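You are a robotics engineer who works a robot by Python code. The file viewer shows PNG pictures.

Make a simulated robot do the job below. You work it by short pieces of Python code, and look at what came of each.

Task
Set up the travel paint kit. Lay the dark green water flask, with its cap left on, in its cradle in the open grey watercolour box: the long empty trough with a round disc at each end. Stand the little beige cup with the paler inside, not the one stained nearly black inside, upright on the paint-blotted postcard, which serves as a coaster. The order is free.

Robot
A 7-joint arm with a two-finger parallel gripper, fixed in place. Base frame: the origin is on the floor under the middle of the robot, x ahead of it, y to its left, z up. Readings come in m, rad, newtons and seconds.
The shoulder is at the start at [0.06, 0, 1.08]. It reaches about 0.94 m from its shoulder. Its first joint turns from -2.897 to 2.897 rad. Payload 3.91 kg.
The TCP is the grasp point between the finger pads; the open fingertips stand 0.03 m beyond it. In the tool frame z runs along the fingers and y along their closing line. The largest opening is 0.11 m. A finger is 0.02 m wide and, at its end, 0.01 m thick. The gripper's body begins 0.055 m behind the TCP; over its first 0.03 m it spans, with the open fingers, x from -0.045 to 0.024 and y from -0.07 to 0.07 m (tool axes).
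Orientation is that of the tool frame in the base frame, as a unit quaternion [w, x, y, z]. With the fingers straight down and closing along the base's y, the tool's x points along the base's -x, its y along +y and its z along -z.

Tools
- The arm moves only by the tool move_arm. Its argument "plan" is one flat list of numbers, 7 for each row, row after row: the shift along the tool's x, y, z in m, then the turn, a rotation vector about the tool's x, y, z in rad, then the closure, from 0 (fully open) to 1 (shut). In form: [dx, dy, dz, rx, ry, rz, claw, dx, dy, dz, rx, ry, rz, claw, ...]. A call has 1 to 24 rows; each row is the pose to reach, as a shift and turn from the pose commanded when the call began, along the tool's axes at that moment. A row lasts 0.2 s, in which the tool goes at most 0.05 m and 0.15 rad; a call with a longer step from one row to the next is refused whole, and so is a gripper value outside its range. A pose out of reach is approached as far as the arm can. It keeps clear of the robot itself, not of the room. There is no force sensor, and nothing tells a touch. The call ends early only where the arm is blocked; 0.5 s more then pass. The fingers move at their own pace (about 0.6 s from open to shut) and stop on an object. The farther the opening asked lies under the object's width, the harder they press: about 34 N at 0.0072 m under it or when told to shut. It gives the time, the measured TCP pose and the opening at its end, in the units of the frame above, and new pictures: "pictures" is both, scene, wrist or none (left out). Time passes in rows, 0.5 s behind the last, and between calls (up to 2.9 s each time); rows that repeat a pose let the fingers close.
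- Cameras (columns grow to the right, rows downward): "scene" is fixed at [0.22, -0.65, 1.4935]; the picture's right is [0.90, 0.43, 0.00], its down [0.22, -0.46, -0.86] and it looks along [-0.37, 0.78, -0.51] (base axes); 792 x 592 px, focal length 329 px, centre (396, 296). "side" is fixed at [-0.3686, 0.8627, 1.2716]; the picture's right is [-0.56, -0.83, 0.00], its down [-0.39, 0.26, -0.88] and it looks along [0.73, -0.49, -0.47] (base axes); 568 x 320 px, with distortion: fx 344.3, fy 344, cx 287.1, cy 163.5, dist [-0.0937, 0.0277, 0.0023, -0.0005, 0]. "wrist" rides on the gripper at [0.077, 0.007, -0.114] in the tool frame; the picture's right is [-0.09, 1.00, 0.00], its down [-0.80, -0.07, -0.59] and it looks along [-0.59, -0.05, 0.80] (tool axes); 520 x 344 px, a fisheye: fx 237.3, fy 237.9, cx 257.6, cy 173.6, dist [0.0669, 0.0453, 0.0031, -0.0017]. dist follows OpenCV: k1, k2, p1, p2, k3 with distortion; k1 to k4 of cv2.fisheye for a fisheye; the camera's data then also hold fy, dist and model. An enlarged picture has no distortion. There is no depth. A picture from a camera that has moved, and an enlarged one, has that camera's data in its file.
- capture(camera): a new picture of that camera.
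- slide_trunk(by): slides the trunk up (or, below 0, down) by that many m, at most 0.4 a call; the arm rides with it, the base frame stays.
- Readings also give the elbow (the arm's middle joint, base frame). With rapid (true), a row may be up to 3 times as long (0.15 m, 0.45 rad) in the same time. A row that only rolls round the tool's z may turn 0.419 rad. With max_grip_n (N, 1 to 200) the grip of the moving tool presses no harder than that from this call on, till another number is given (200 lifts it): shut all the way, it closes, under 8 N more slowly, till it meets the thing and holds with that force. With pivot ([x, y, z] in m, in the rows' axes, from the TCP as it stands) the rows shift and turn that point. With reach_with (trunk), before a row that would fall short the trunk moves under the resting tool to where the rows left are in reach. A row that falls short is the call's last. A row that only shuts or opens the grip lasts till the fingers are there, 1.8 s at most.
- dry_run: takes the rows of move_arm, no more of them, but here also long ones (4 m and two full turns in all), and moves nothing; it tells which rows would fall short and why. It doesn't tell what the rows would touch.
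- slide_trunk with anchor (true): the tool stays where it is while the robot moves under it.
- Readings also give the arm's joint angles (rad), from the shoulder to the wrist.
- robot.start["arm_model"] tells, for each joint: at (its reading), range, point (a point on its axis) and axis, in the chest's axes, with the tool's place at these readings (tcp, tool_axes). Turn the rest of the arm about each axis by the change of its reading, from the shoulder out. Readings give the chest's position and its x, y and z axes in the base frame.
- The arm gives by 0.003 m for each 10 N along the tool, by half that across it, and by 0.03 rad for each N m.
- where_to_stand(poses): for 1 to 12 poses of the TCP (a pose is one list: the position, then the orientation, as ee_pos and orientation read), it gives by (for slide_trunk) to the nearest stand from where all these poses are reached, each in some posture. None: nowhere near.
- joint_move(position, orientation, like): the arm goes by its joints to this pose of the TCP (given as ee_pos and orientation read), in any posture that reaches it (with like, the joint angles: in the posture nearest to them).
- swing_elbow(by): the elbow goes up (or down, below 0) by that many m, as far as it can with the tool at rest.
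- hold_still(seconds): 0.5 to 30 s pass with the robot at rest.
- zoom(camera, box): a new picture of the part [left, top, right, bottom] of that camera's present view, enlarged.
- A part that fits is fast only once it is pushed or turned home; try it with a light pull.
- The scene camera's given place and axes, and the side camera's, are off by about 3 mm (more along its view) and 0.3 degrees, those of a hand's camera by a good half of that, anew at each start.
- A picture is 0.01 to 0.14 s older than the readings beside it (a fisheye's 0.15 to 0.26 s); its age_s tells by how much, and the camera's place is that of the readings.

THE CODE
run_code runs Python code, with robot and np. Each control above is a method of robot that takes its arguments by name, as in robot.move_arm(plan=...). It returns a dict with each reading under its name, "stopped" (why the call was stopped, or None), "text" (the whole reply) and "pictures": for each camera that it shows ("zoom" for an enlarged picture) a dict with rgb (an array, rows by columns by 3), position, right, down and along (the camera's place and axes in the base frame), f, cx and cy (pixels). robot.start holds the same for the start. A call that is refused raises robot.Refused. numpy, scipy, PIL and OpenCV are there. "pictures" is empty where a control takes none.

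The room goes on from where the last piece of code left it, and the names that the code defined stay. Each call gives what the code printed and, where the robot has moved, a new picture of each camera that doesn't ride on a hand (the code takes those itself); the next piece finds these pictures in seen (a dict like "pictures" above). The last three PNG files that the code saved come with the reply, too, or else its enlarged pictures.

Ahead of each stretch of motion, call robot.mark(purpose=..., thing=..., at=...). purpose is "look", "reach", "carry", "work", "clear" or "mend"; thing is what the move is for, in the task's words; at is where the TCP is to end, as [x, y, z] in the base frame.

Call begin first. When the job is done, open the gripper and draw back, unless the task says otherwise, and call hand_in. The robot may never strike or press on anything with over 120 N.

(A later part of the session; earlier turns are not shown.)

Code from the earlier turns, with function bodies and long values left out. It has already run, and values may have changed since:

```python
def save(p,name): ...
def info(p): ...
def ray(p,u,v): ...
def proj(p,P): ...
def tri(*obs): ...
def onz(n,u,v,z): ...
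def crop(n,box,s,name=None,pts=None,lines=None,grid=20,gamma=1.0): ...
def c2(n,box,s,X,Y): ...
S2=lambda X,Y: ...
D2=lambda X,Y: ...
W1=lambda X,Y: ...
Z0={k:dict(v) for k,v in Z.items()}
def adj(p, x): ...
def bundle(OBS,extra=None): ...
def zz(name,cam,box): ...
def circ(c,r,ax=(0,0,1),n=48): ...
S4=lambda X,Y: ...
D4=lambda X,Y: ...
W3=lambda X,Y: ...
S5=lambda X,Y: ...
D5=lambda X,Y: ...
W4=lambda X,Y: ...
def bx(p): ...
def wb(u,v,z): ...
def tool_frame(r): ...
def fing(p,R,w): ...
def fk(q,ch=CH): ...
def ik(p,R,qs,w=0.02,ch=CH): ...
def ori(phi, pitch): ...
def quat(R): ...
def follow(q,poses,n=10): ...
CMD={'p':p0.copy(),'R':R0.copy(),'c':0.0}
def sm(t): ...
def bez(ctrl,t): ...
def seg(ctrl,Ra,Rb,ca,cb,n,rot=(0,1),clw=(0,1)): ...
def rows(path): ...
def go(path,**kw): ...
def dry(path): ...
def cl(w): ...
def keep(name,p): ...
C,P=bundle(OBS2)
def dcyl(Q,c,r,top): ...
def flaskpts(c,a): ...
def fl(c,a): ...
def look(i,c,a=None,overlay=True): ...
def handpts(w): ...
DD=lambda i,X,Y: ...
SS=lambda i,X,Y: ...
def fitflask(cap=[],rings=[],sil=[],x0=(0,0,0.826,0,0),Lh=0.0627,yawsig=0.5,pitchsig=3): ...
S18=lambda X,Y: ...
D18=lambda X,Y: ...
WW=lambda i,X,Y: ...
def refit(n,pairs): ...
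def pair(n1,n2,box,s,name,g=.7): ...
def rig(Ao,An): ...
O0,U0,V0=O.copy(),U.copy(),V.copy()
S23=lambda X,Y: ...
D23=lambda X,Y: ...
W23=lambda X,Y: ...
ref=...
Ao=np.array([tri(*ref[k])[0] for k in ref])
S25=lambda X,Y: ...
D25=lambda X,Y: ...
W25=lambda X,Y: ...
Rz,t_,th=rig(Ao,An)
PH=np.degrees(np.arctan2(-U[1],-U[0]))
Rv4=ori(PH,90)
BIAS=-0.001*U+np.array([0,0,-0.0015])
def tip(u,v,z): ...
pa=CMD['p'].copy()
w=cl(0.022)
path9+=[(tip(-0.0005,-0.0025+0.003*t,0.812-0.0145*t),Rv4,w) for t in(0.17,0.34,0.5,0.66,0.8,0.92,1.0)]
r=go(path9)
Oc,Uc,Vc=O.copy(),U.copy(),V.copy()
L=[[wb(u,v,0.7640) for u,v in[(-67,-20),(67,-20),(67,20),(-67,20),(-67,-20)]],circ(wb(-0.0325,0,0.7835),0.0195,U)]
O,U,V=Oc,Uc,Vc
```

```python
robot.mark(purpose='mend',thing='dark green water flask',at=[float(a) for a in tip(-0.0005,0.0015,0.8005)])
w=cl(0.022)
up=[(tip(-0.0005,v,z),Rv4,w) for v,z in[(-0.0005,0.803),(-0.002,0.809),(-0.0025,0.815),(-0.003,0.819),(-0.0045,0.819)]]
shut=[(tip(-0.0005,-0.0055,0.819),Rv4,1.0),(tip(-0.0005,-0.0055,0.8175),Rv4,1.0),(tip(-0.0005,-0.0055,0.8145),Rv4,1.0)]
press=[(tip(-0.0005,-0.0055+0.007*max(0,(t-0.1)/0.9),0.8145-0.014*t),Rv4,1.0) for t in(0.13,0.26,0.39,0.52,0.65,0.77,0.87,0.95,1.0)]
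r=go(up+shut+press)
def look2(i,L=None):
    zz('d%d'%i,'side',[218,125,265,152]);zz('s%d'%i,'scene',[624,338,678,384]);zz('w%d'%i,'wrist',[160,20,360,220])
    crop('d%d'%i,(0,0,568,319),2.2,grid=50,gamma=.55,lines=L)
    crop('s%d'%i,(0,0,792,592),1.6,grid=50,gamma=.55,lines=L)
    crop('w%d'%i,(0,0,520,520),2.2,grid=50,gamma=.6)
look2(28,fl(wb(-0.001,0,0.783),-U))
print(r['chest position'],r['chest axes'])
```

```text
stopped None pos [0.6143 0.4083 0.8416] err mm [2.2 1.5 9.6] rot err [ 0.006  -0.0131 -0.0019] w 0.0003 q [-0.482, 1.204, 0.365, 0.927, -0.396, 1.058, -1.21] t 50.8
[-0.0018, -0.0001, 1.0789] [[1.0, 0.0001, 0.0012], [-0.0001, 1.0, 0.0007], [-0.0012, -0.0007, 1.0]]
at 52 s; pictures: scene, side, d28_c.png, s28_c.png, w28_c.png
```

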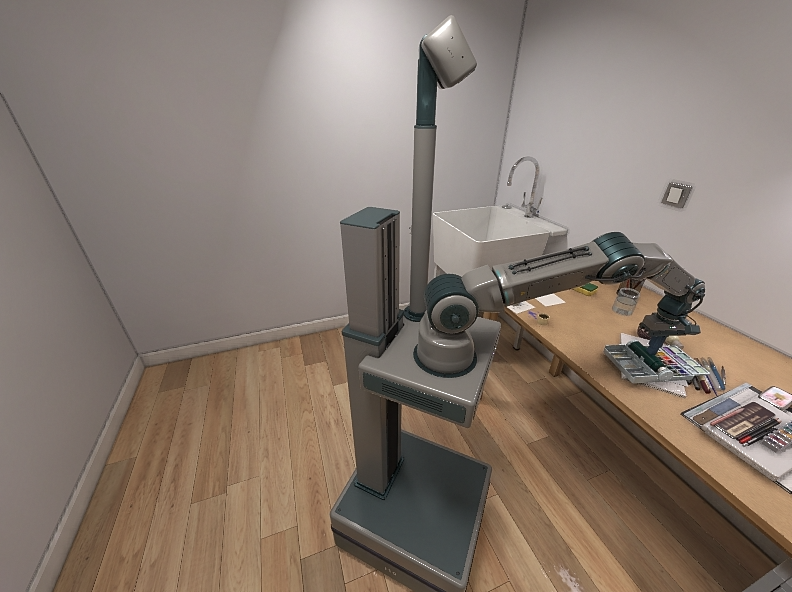

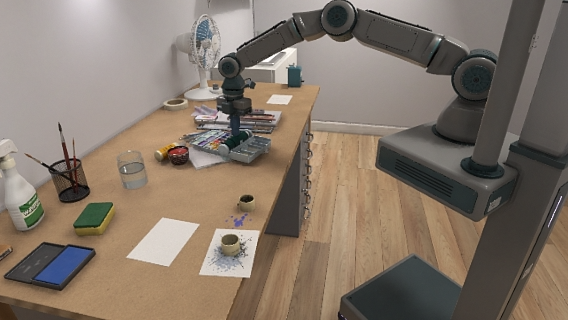

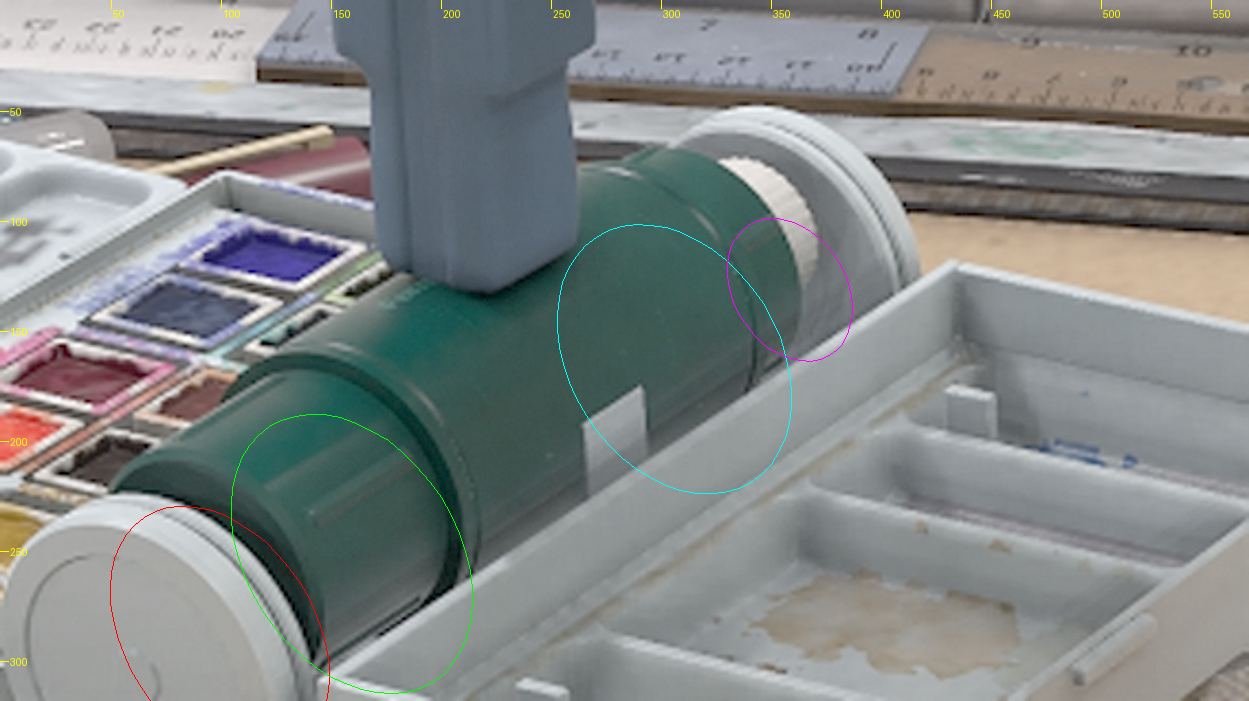

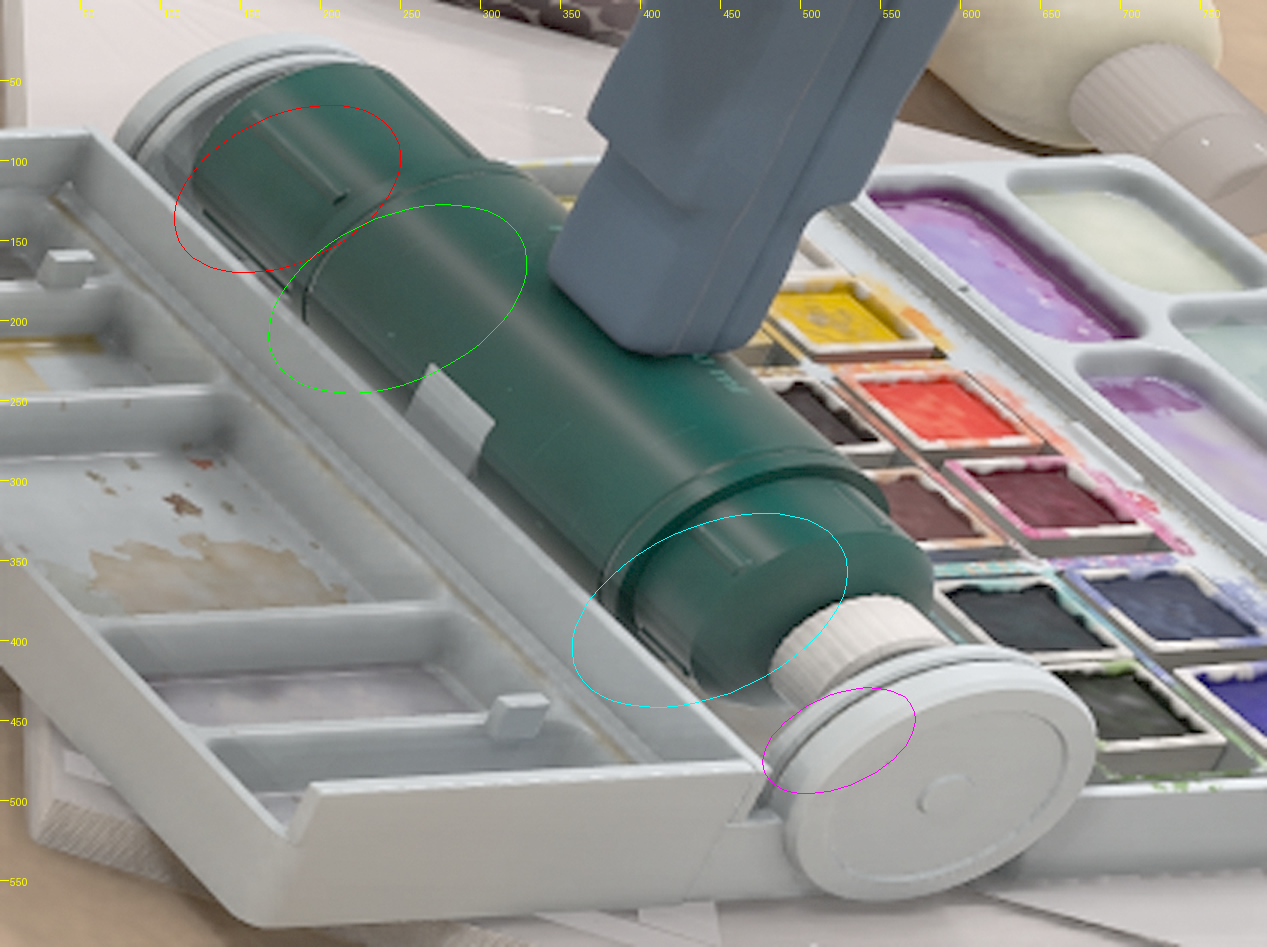

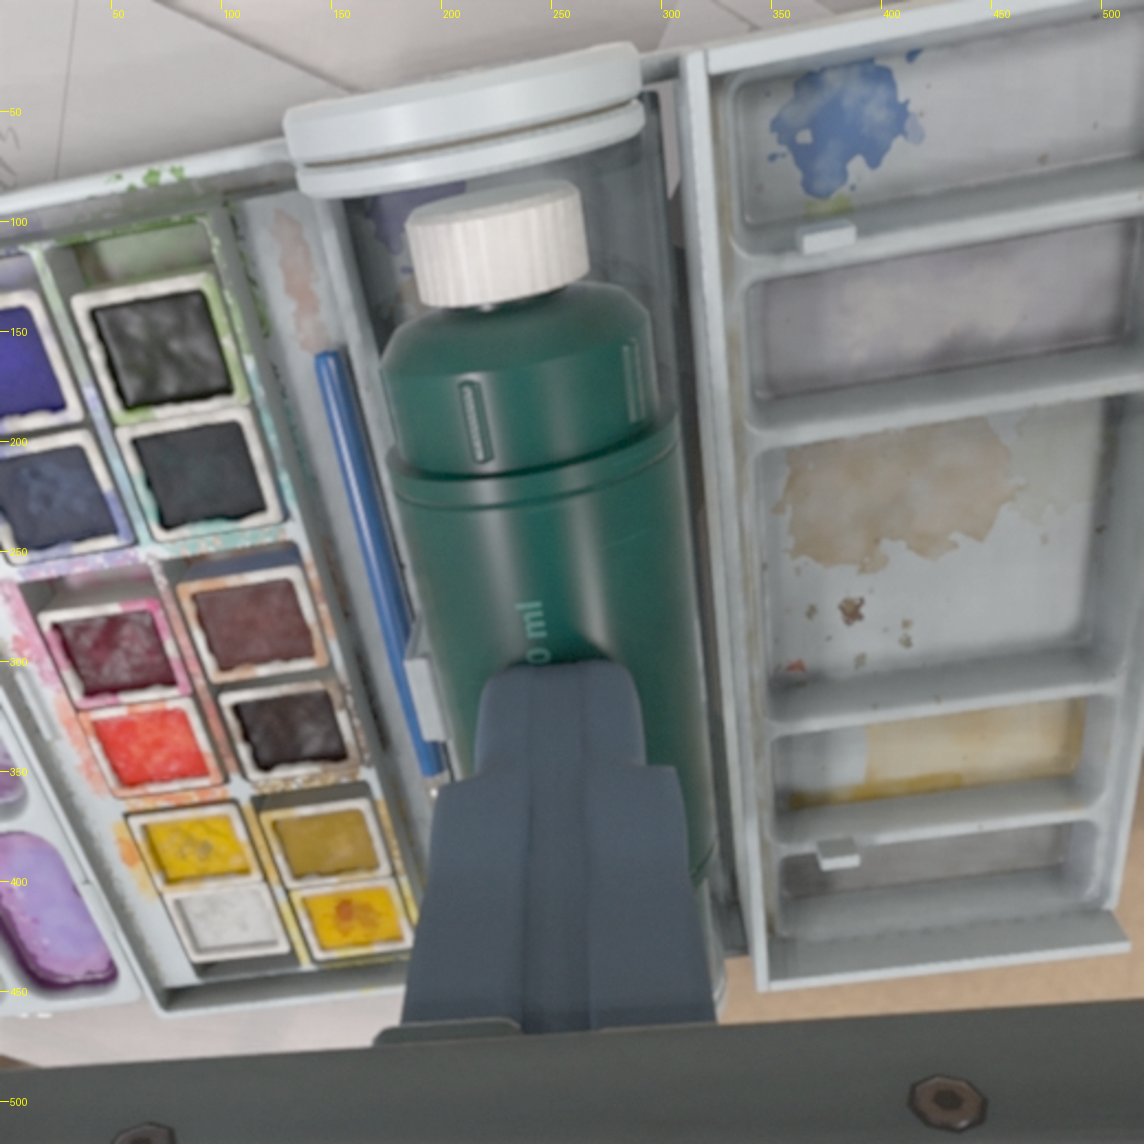

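```python
SX=lambda i,X,Y:c2('s%d'%i,(0,0),1.6,X,Y);DX=lambda i,X,Y:c2('d%d'%i,(0,0),2.2,X,Y)
def boxfit(new):
    global O,U,V,Rz,t_
    An=np.array([tri(*new[k])[0] for k in ref]);print('dz',(An-Ao)[:,2].round(4))
    Rz,t_,th=rig(Ao,An);O=Rz@O0+t_;U=Rz@U0;V=Rz@V0;print('turn deg',np.degrees(th).round(2),'shift mm',round((O-O0)@U0*1000,1),round((O-O0)@V0*1000,1))
i=28
boxfit({'A':[SX(i,762,766),DX(i,952,262)],'B':[SX(i,88,128),DX(i,316,679)],'pegA':[SX(i,523,699),DX(i,972,390)],'pegB':[SX(i,72,255),DX(i,543,684)]})
for k,o in {'clipA':[SX(i,495,423),DX(i,641,385)],'clipB':[SX(i,432,363),DX(i,583,424)]}.items(): print(k,bx(tri(*o)[0]),tri(*o)[1])
refit('w28',[(Rz@P['pegA']+t_,WW(i,828,237)),(Rz@P['pegB']+t_,WW(i,838,857)),(Rz@P['B']+t_,WW(i,758,991)),(Rz@P['LB']+t_,WW(i,1128,944)),(Rz@P['A']+t_,WW(i,692,52))])
print('P bead in',bx(onz(*WW(i,432,657),0.7937)),'P outer',bx(onz(*WW(i,405,660),0.7945)))
sil=[SX(i,350,368),SX(i,570,560),SX(i,535,180),SX(i,790,405),DX(i,350,309),DX(i,600,168),WW(i,400,520),WW(i,445,730),WW(i,683,500),WW(i,710,780)]
c,a=fitflask(sil=sil,rings=[(SX(i,345,63),-.0617,.0172),(SX(i,245,98),-.0617,.0172),(SX(i,195,165),-.0617,.0172),(WW(i,495,186),.0627,.0105)],x0=(0,-0.002,0.792,0,0),yawsig=3)
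print('tip cmd',bx(CMD['p']+BIAS-[0,0,.03]),'tip read',bx(np.array(r['ee_pos'])-[0,0,.03]))
L=fl(c,a)+fing(np.array(r['ee_pos'])-0.001*U,tool_frame(r)[1],0)[:2]
crop('d28',(0,0,568,319),2.2,grid=50,gamma=.55,lines=L)
crop('s28',(0,0,792,592),1.6,grid=50,gamma=.55,lines=L)
zz('s29','scene',[595,305,735,410])
```

```text
dz [ 0.0007 -0.0002  0.     -0.0002]
turn deg -1.07 shift mm 1.3 -13.6
clipA [ -7.3 -21.8 794.5] [0.1, 0.1]
clipB [  6.4 -21.9 794.5] [0.1, 0.1]
[ 0.002   0.0004 -0.0016  0.0029 -0.0094  0.0182] [ 1.9 -0.2 -0.6  1.2 -1.4 -1.8 -1.3  1.3  0.5 -0.4  1.   0.2 -0.8  0.7
 -2.4  4.5]
P bead in [ -5.3  17.8 793.7] P outer [ -5.8  21.7 794.5]
centre [-2.000e-01 -1.900e+00  7.916e+02] yaw/pitch deg [ 0.57 -0.33] cap [-62.9  -1.3 791.2] bottom [ 62.5  -2.5 791.9] res [ 0.4  0.1  0.2  0.1  0.1 -2.  -0.2  0.3 -0.3 -1.6  0.   0.9  0.5  0.5
  0.1 -0.1]
tip cmd [ -1.4  -3.  800.5] tip read [-2.000e-01 -3.000e-01  8.116e+02]
at 52 s; pictures: d28_c.png, s28_c.png, s29.png
```

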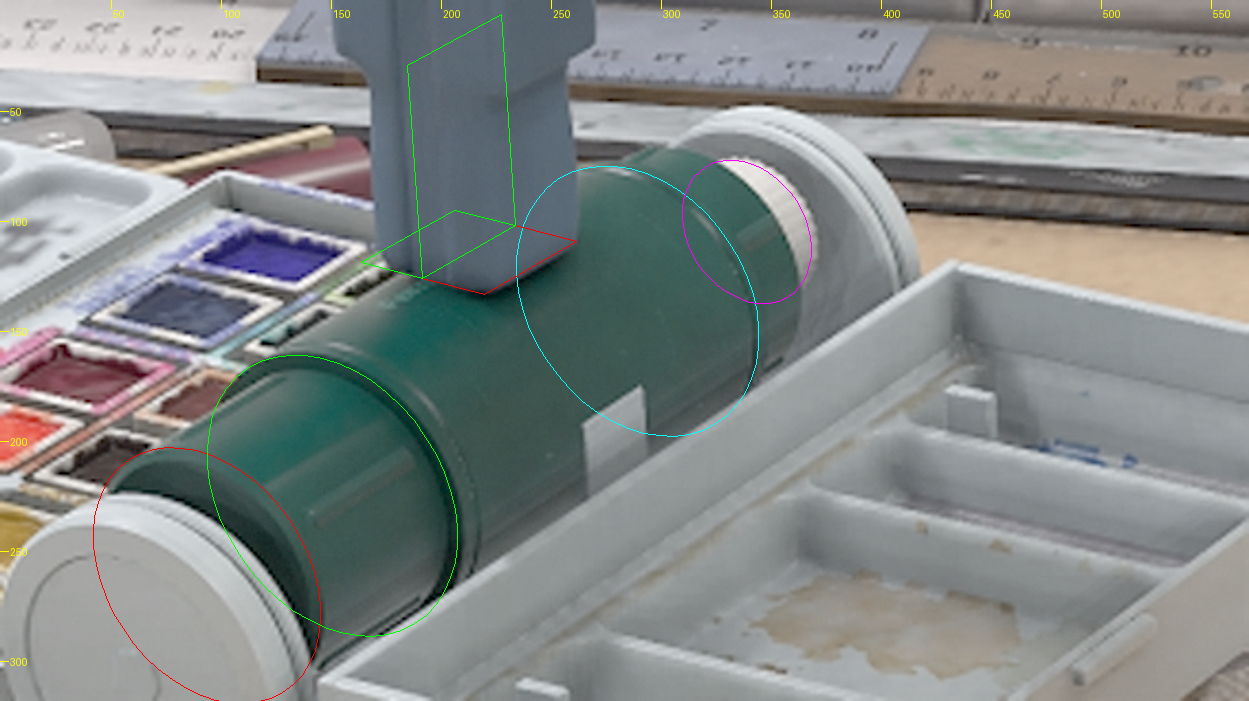

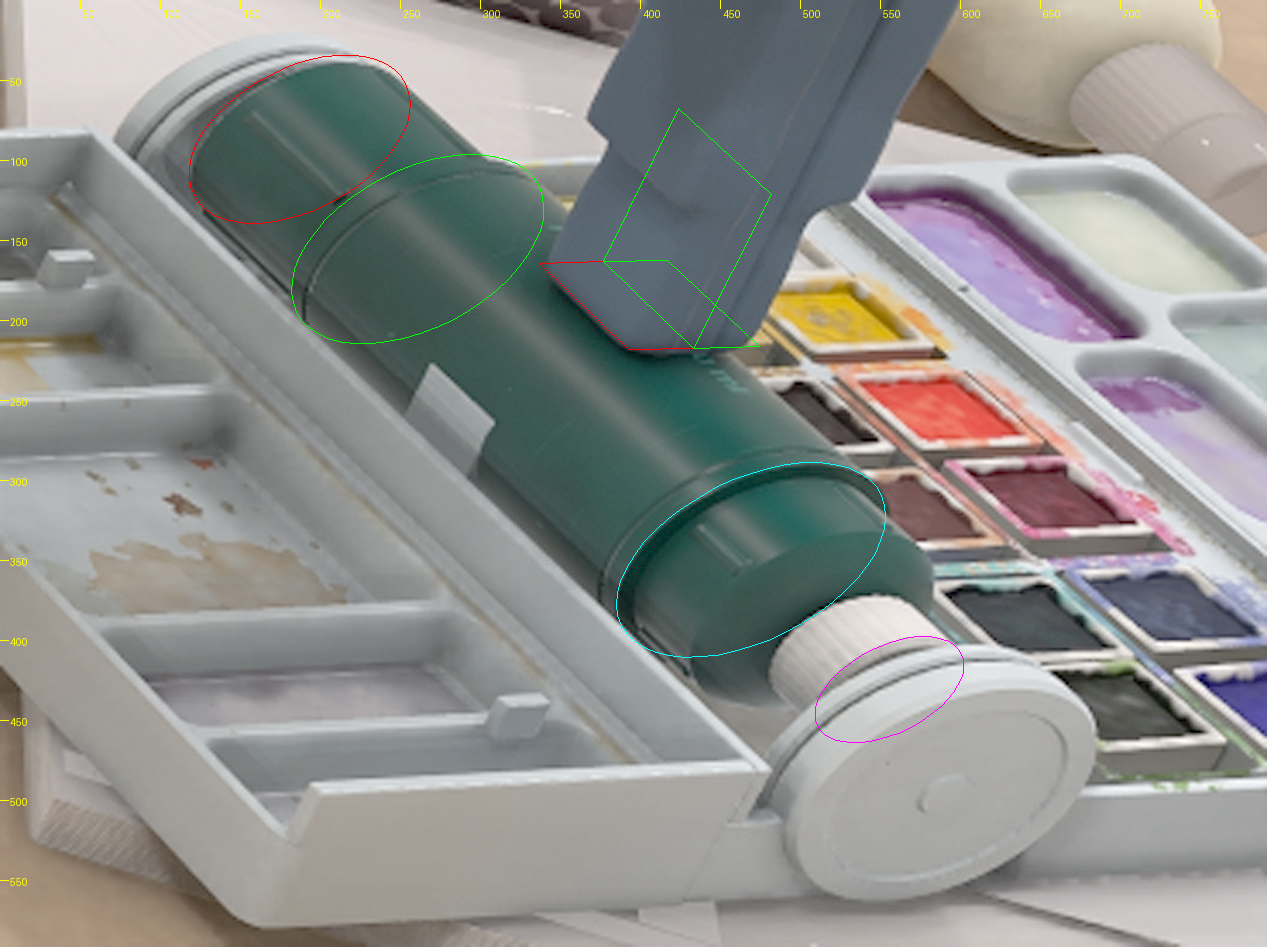

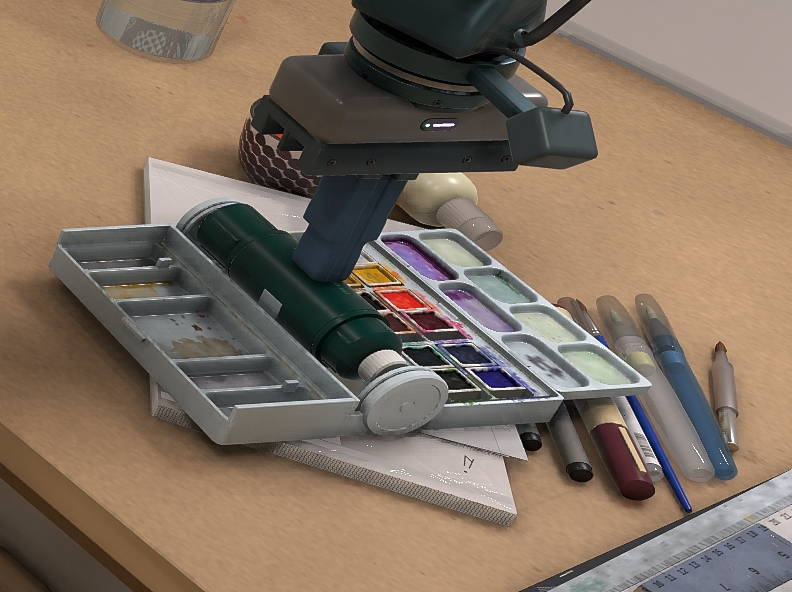

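```python
look2(30)
rr=robot.capture(camera='wrist');print(info(rr['pictures']['wrist']));print(info(Z0['w28']))
for a_,b_ in(('s28','s30'),('d28','d30'),('w28','w30')):
    print(a_,np.abs(Z0[a_]['rgb'].astype(int)-Z0[b_]['rgb'].astype(int)).mean())
```

```text
{'position': array([0.6401, 0.3365, 0.9563]), 'right': array([-0.9328, -0.3601, -0.0129]), 'down': array([-0.2962,  0.746 ,  0.5964]), 'along': array([-0.2052,  0.5602, -0.8025]), 'f': 237.3, 'cx': 257.6, 'cy': 173.6, 'fy': 237.9, 'dist': array([ 0.0669,  0.0453,  0.0031, -0.0017]), 'model': 'fisheye', 'age_s': 0.234}
{'position': array([0.6397, 0.3347, 0.9546]), 'right': array([-0.9335, -0.3585, -0.0135]), 'down': array([-0.2945,  0.7441,  0.5997]), 'along': array([-0.2049,  0.5637, -0.8001]), 'f': 526.7, 'cx': 252.9, 'cy': 404.9, 'age_s': 0.244}
s28 13.125091000091
d28 10.320474045947577
w28 17.58341839250493
at 52 s; pictures: d30_c.png, s30_c.png, w30_c.png
```

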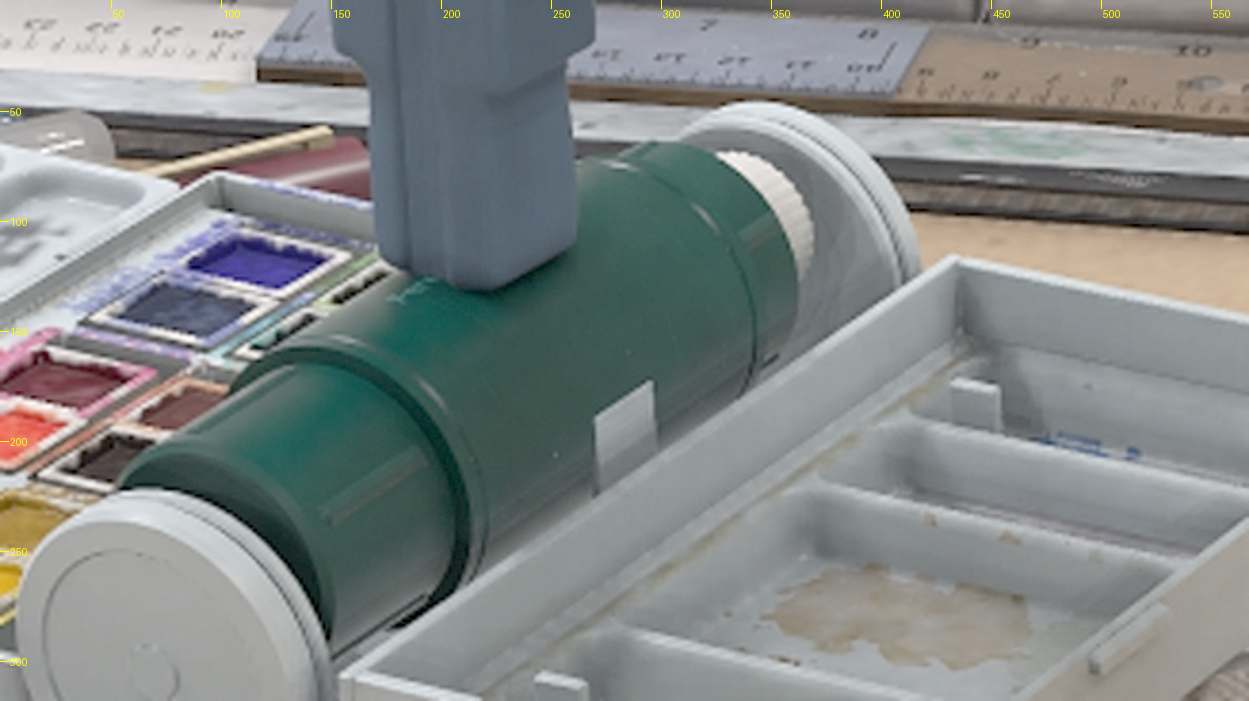

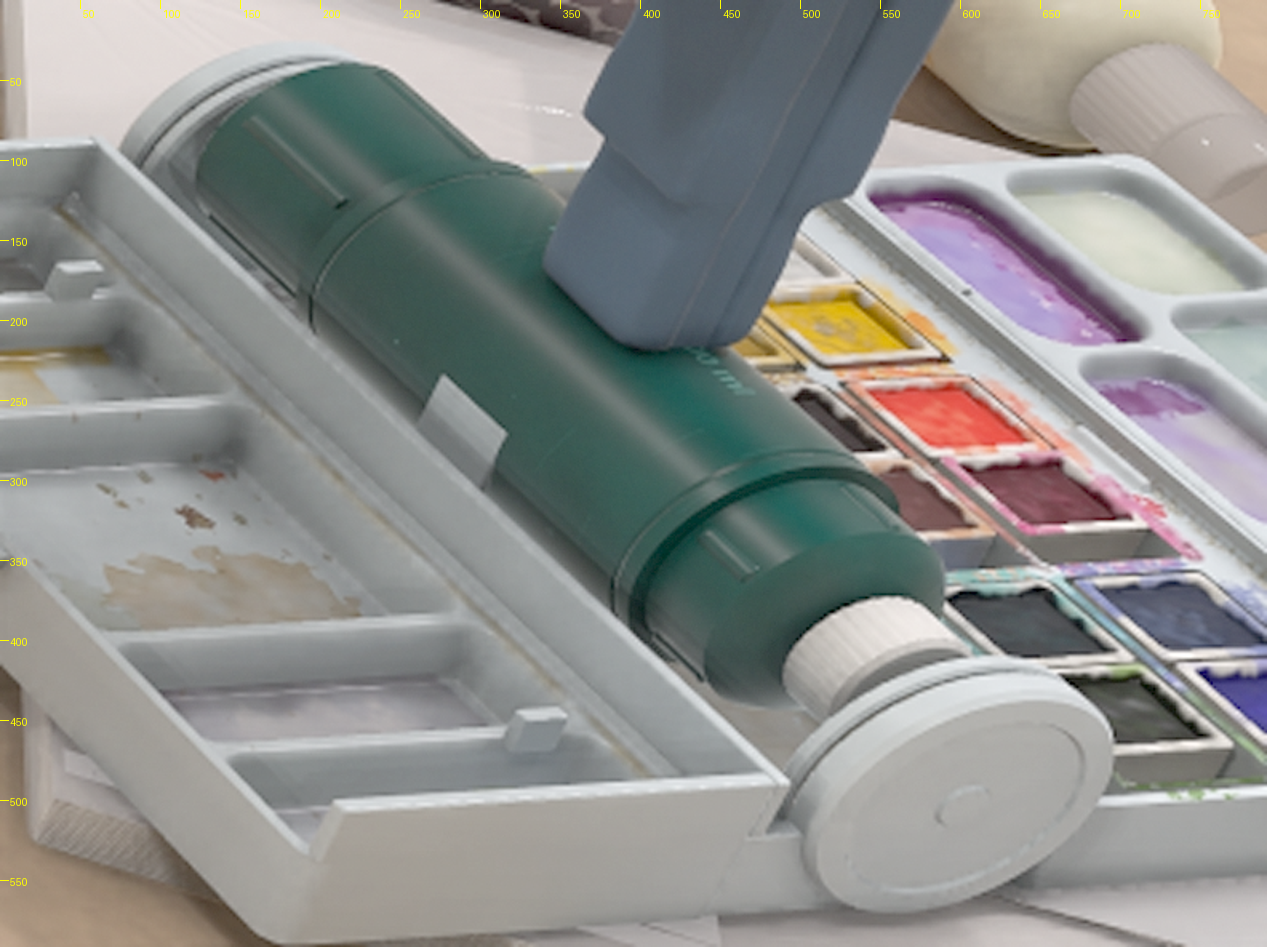

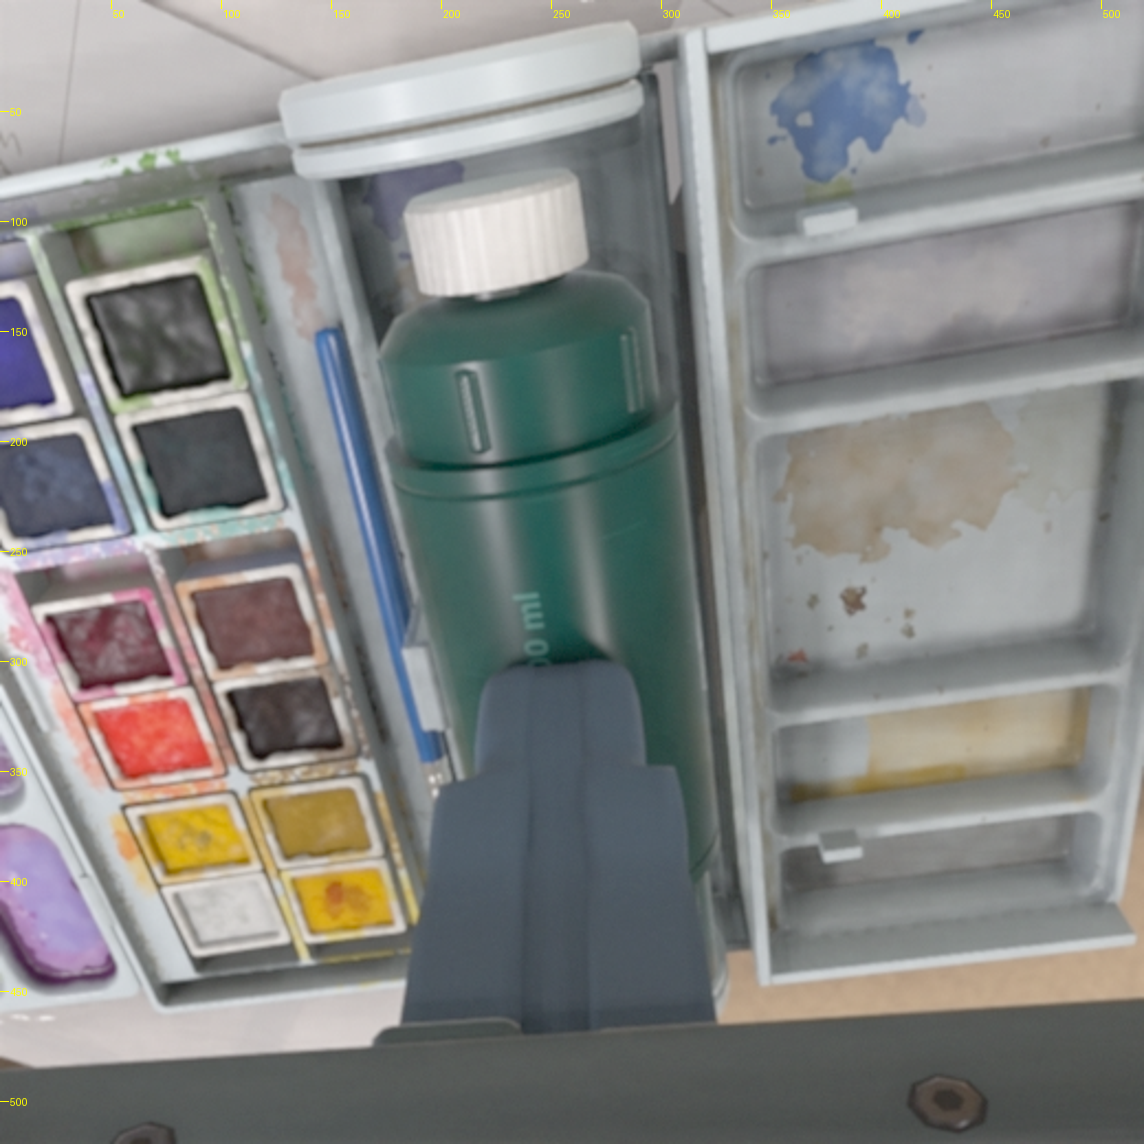

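```python
pa=CMD['p'].copy();Vn=V.copy()
pe=pa+0.010*Vn+[0,0,-0.002]-0.001*U
robot.mark(purpose='work',thing='dark green water flask',at=[float(a) for a in pe])
r=go([(pa+(pe-pa)*t,Rv4,1.0) for t in(0.2,0.42,0.64,0.85,1.0)])
rl=r
zz('d31','side',[218,125,265,152]);zz('s31','scene',[624,338,678,384])
pu=pe+[0,0,0.022]-0.002*Vn
robot.mark(purpose='clear',thing='dark green water flask',at=[float(a) for a in pu])
r=go([(pe+(pu-pe)*t,Rv4,1.0) for t in(0.2,0.45,0.75,1.0)])
zz('d32','side',[218,125,265,152]);zz('s32','scene',[624,338,678,384])
crop('s31',(0,0,792,592),1.6,grid=50,gamma=.55)
crop('d32',(0,0,568,319),2.2,grid=50,gamma=.55)
crop('s32',(0,0,792,592),1.6,grid=50,gamma=.55)
```

```text
stopped None pos [0.6228 0.4115 0.8409] err mm [ 1.4  0.8 10.9] rot err [ 0.007  -0.0114 -0.0019] w 0.0003 q [-0.487, 1.243, 0.368, 0.843, -0.393, 1.098, -1.232] t 53.8
stopped None pos [0.6202 0.4085 0.8498] err mm [ 0.6 -1.2 -2.2] rot err [ 0.0017 -0.0011 -0.0019] w 0.0003 q [-0.482, 1.213, 0.37, 0.873, -0.389, 1.108, -1.229] t 55.4
at 55 s; pictures: scene, side, s31_c.png, d32_c.png, s32_c.png
```

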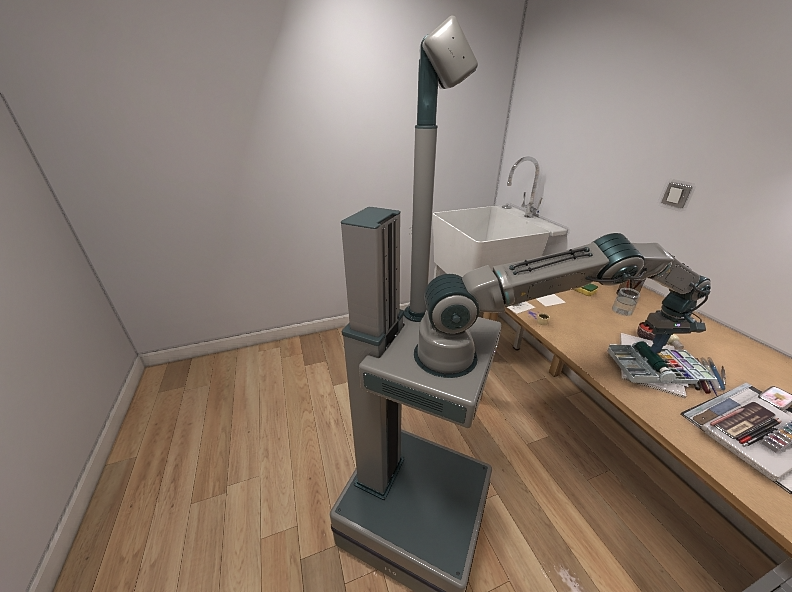

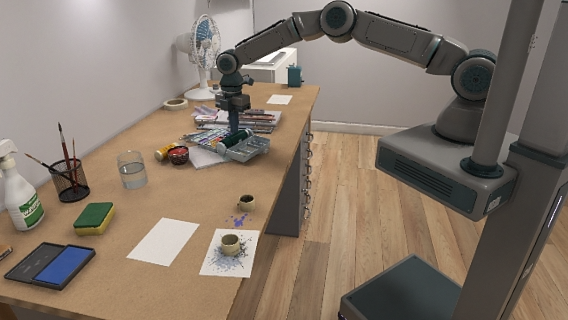

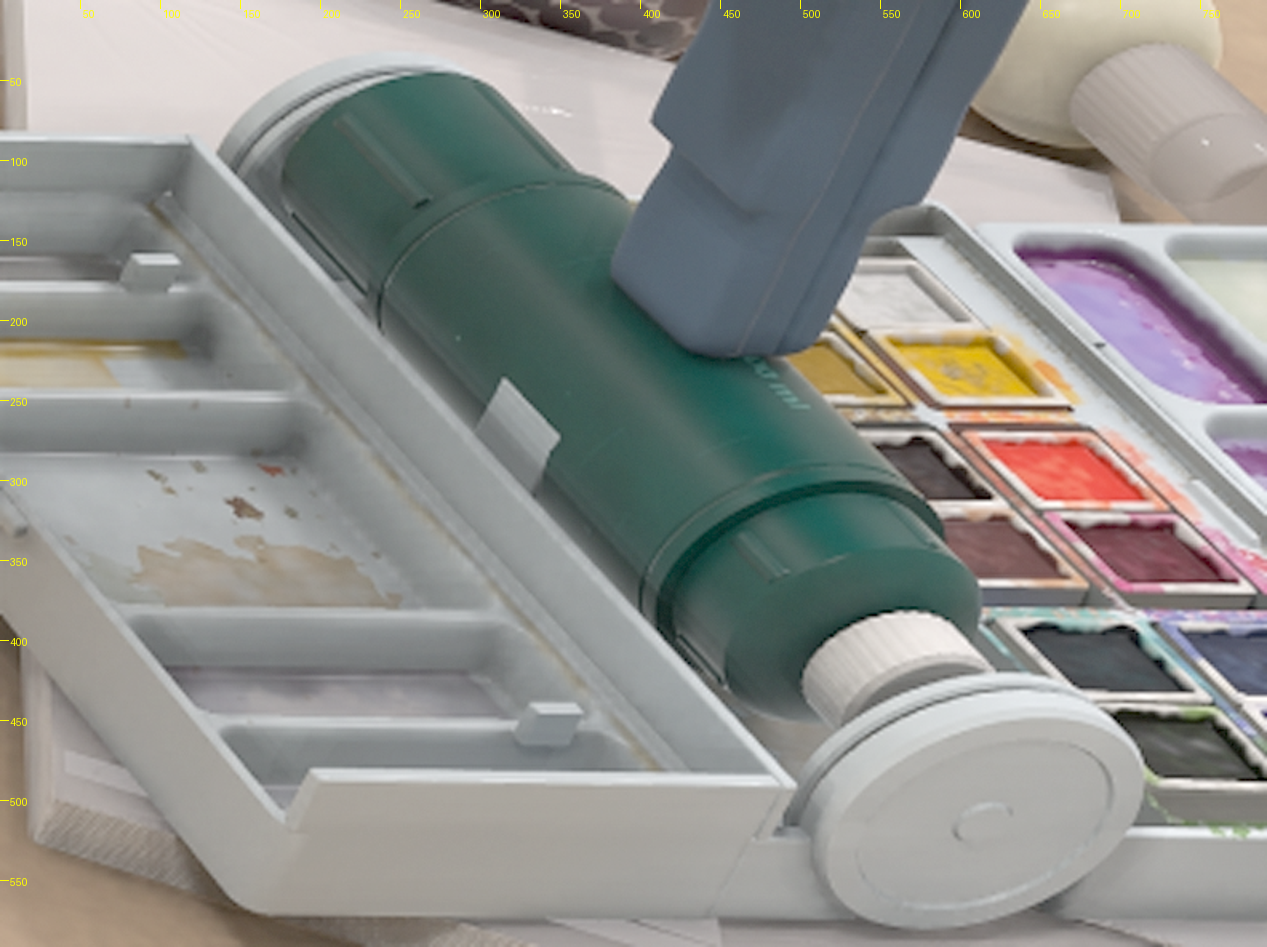

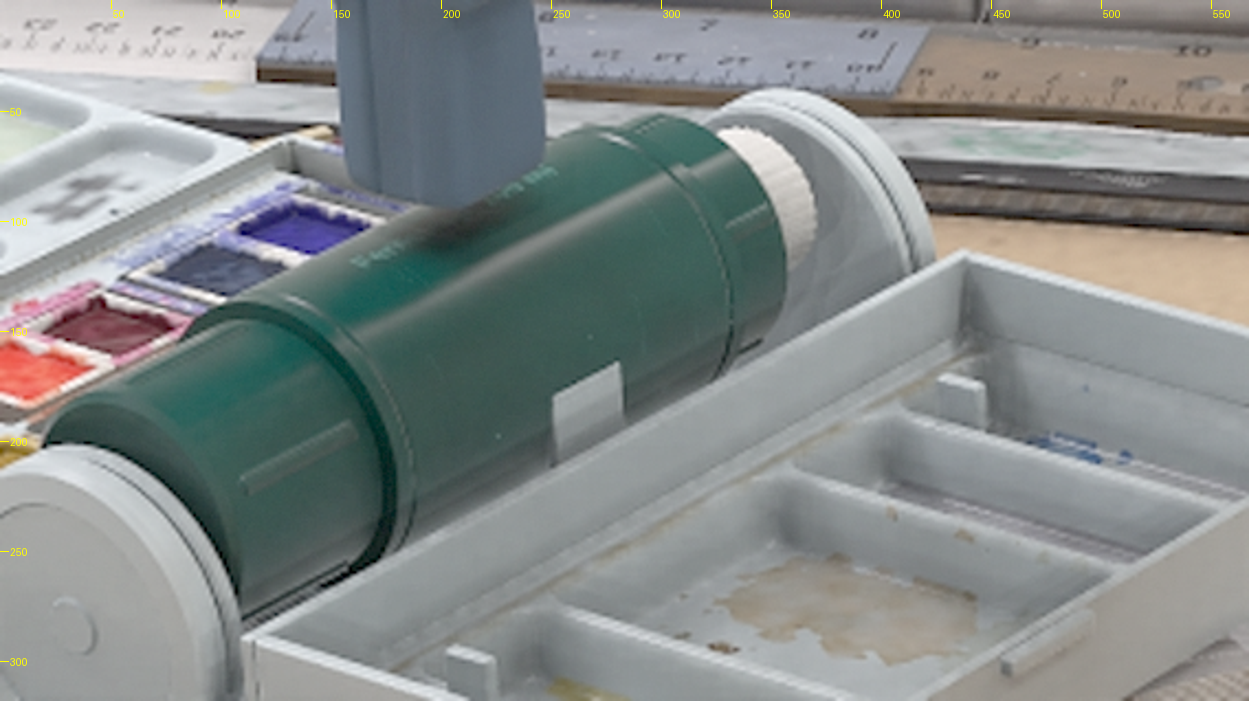

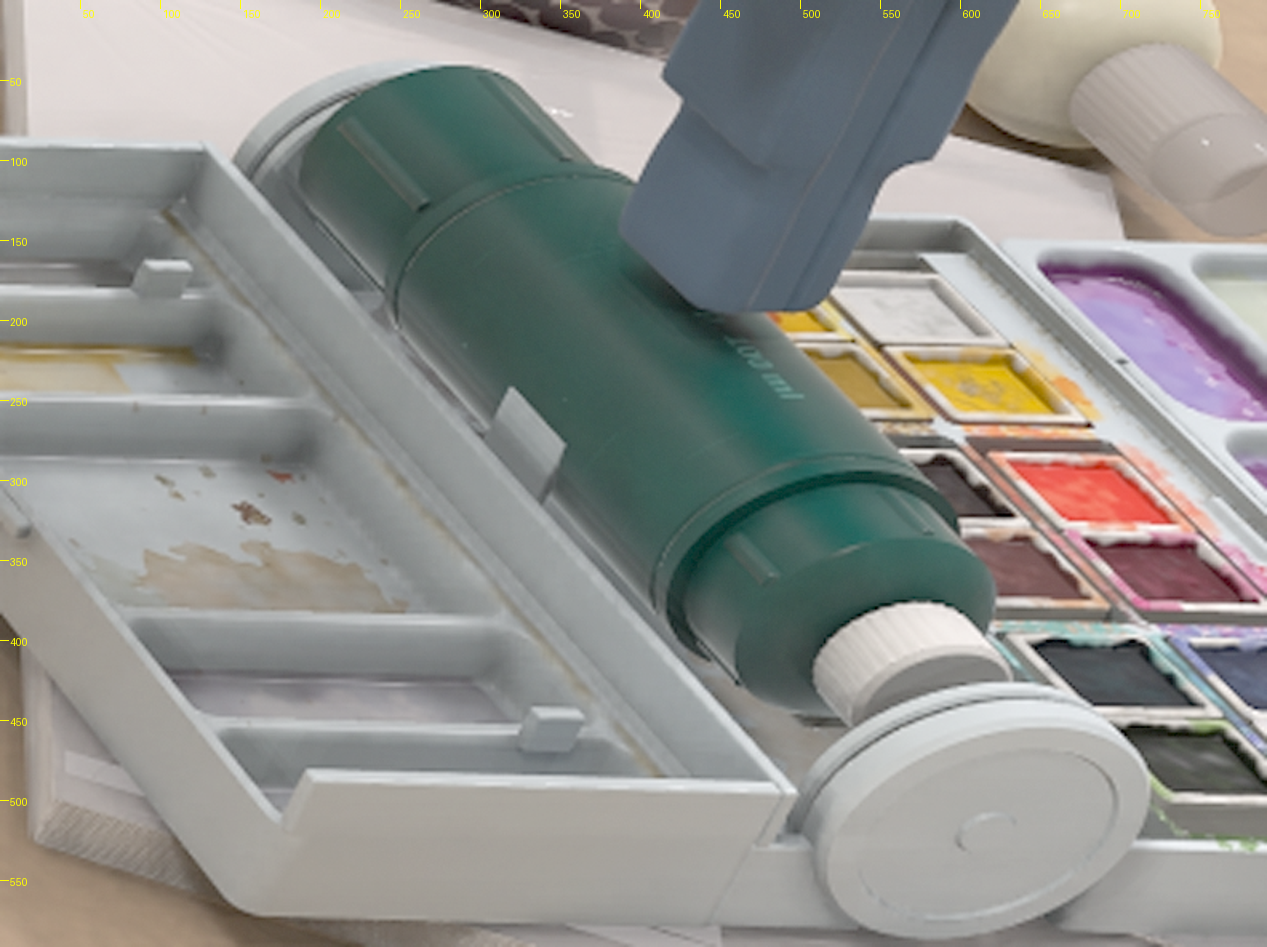

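```python
i=32
boxfit({'A':[SX(i,794,787),DX(i,964,253)],'B':[SX(i,203,143),DX(i,243,638)],'pegA':[SX(i,557,711),DX(i,960,380)],'pegB':[SX(i,168,265),DX(i,470,652)]})
for k,o in {'clipA':[SX(i,567,446),DX(i,619,361)],'clipB':[SX(i,511,387),DX(i,552,398)]}.items(): print(k,bx(tri(*o)[0]),tri(*o)[1])
zz('w32','wrist',[160,20,360,220]);crop('w32',(0,0,520,520),2.2,grid=50,gamma=.6)
sil=[SX(i,430,368),SX(i,620,570),SX(i,620,180),SX(i,850,420),DX(i,330,250),DX(i,570,137),DX(i,470,505),DX(i,690,392)]
c,a=fitflask(sil=sil,rings=[(SX(i,455,66),-.0617,.0172),(SX(i,350,102),-.0617,.0172),(SX(i,300,170),-.0617,.0172)],x0=(0,-0.002,0.794,0,0),yawsig=.7,pitchsig=.7)
print('tip cmd',bx(CMD['p']+BIAS-[0,0,.03]),'tip read',bx(np.array(r['ee_pos'])-[0,0,.03]))
zz('s33','scene',[595,305,735,410])
```

```text
dz [ 0.0005  0.0001 -0.0002 -0.0001]
turn deg -6.72 shift mm -6.3 -5.5
clipA [ -7.5 -22.  794.3] [0.0, 0.0]
clipB [  6.2 -22.1 794.1] [0.1, 0.1]
centre [ -2.8  -7.1 797.5] yaw/pitch deg [ 0.05 -0.22] cap [-65.5  -7.  797.3] bottom [ 59.9  -7.1 797.7] res [ 0.3  0.1  0.1  0.1 -0.9 -0.8 -0.9 -0.2 -0.8 -1.1 -0.5  0.  -0.2]
tip cmd [  4.7  -3.7 820.5] tip read [  4.4  -3.7 819.8]
at 55 s; pictures: w32.png, w32_c.png, s33.png
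```

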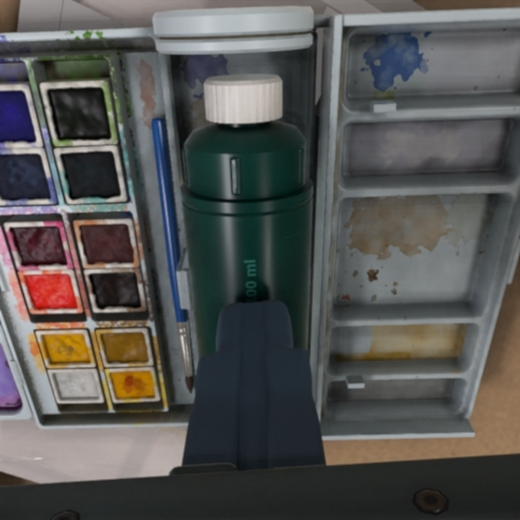

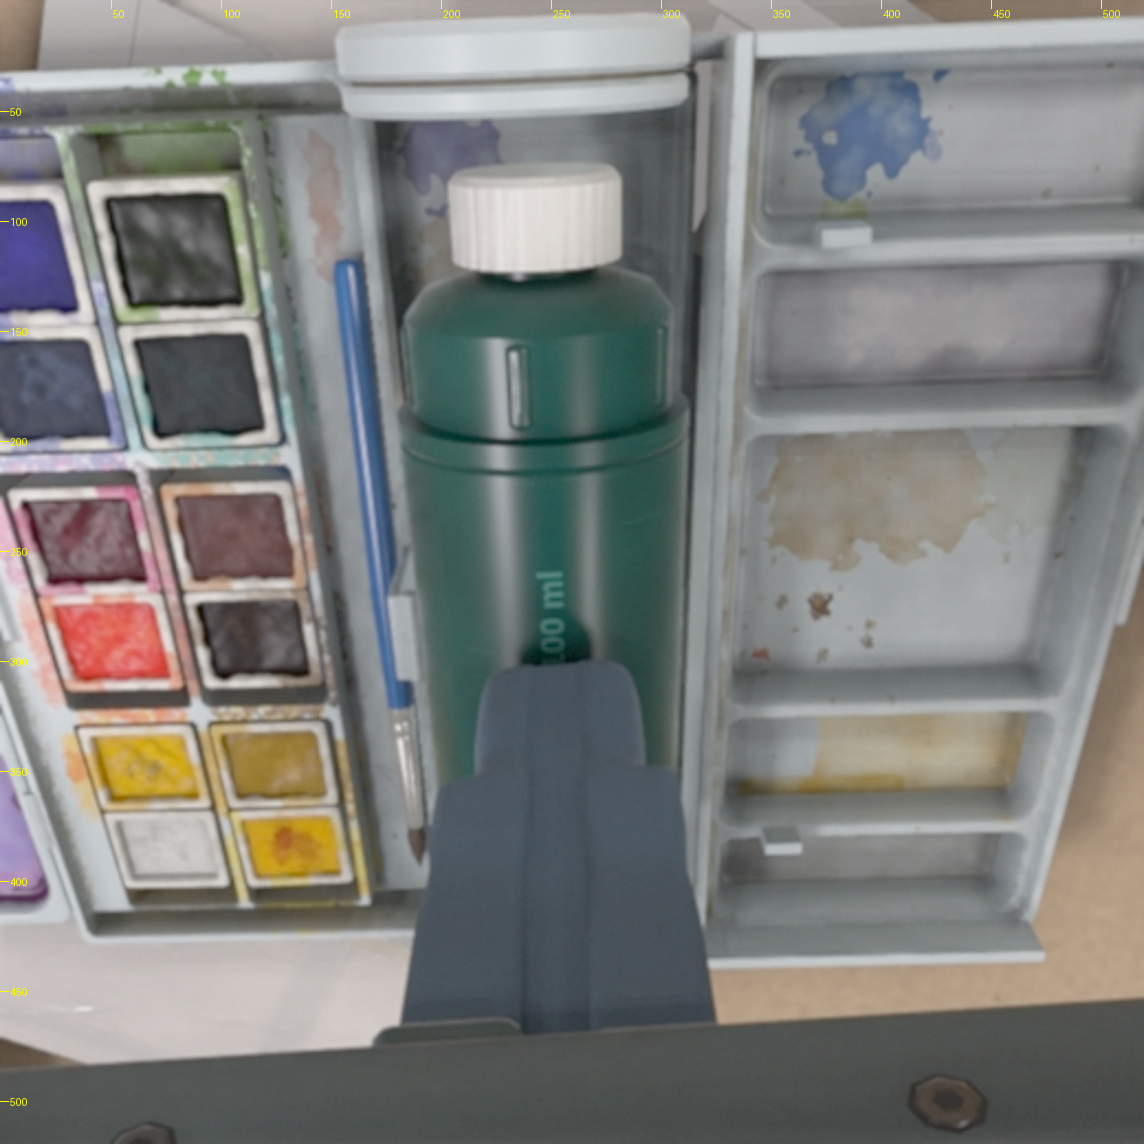

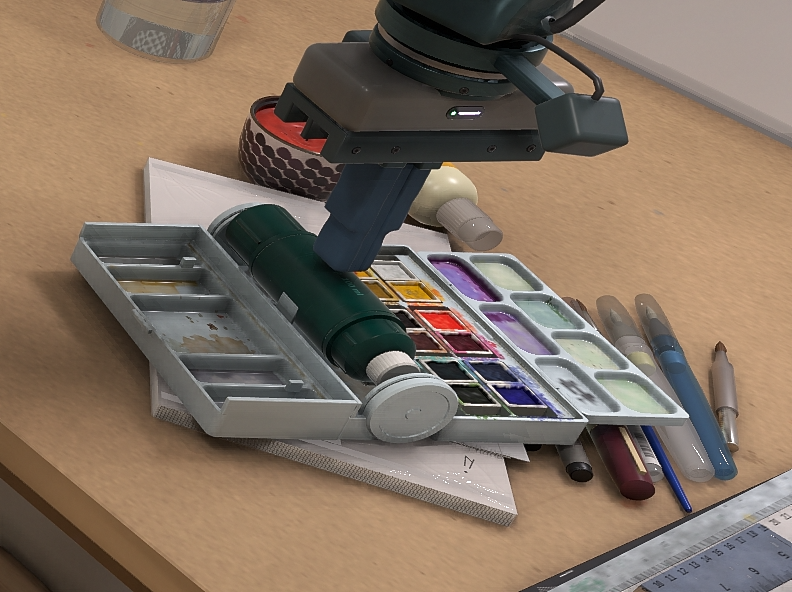

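```python
PH=np.degrees(np.arctan2(-U[1],-U[0]));Rv5=ori(PH,90)
pa=CMD['p'].copy();pa_t=tip(0.043,-0.0025,0.819)
robot.mark(purpose='work',thing='dark green water flask',at=[float(a) for a in tip(0.043,-0.0005,0.801)])
mv=seg([pa,(pa+pa_t)/2+[0,0,0.003],pa_t],Rv4,Rv5,1,1,4)
press=[(tip(0.043,-0.0025+0.002*t,0.8165-0.0155*t),Rv5,1.0) for t in(0,0.16,0.32,0.48,0.64,0.79,0.92,1.0)]
r=go(mv+press)
def look3(i,L=None):
    zz('d%d'%i,'side',[212,123,265,153]);zz('s%d'%i,'scene',[626,336,684,386]);zz('w%d'%i,'wrist',[150,0,370,220])
    crop('d%d'%i,(0,0,568,319),2.2,grid=50,gamma=.55,lines=L)
    crop('s%d'%i,(0,0,792,592),1.6,grid=50,gamma=.55,lines=L)
    crop('w%d'%i,(0,0,520,520),2.2,grid=50,gamma=.6)
look3(34,fl(wb(0.003,0,0.783),-U))
```

```text
stopped None pos [0.6083 0.4457 0.842 ] err mm [ 0.4 -0.6  9.5] rot err [-0.0011 -0.0089 -0.005 ] w 0.0003 q [-0.564, 1.286, 0.353, 0.735, -0.379, 1.159, -1.14] t 58.0
at 58 s; pictures: scene, side, d34_c.png, s34_c.png, w34_c.png
```

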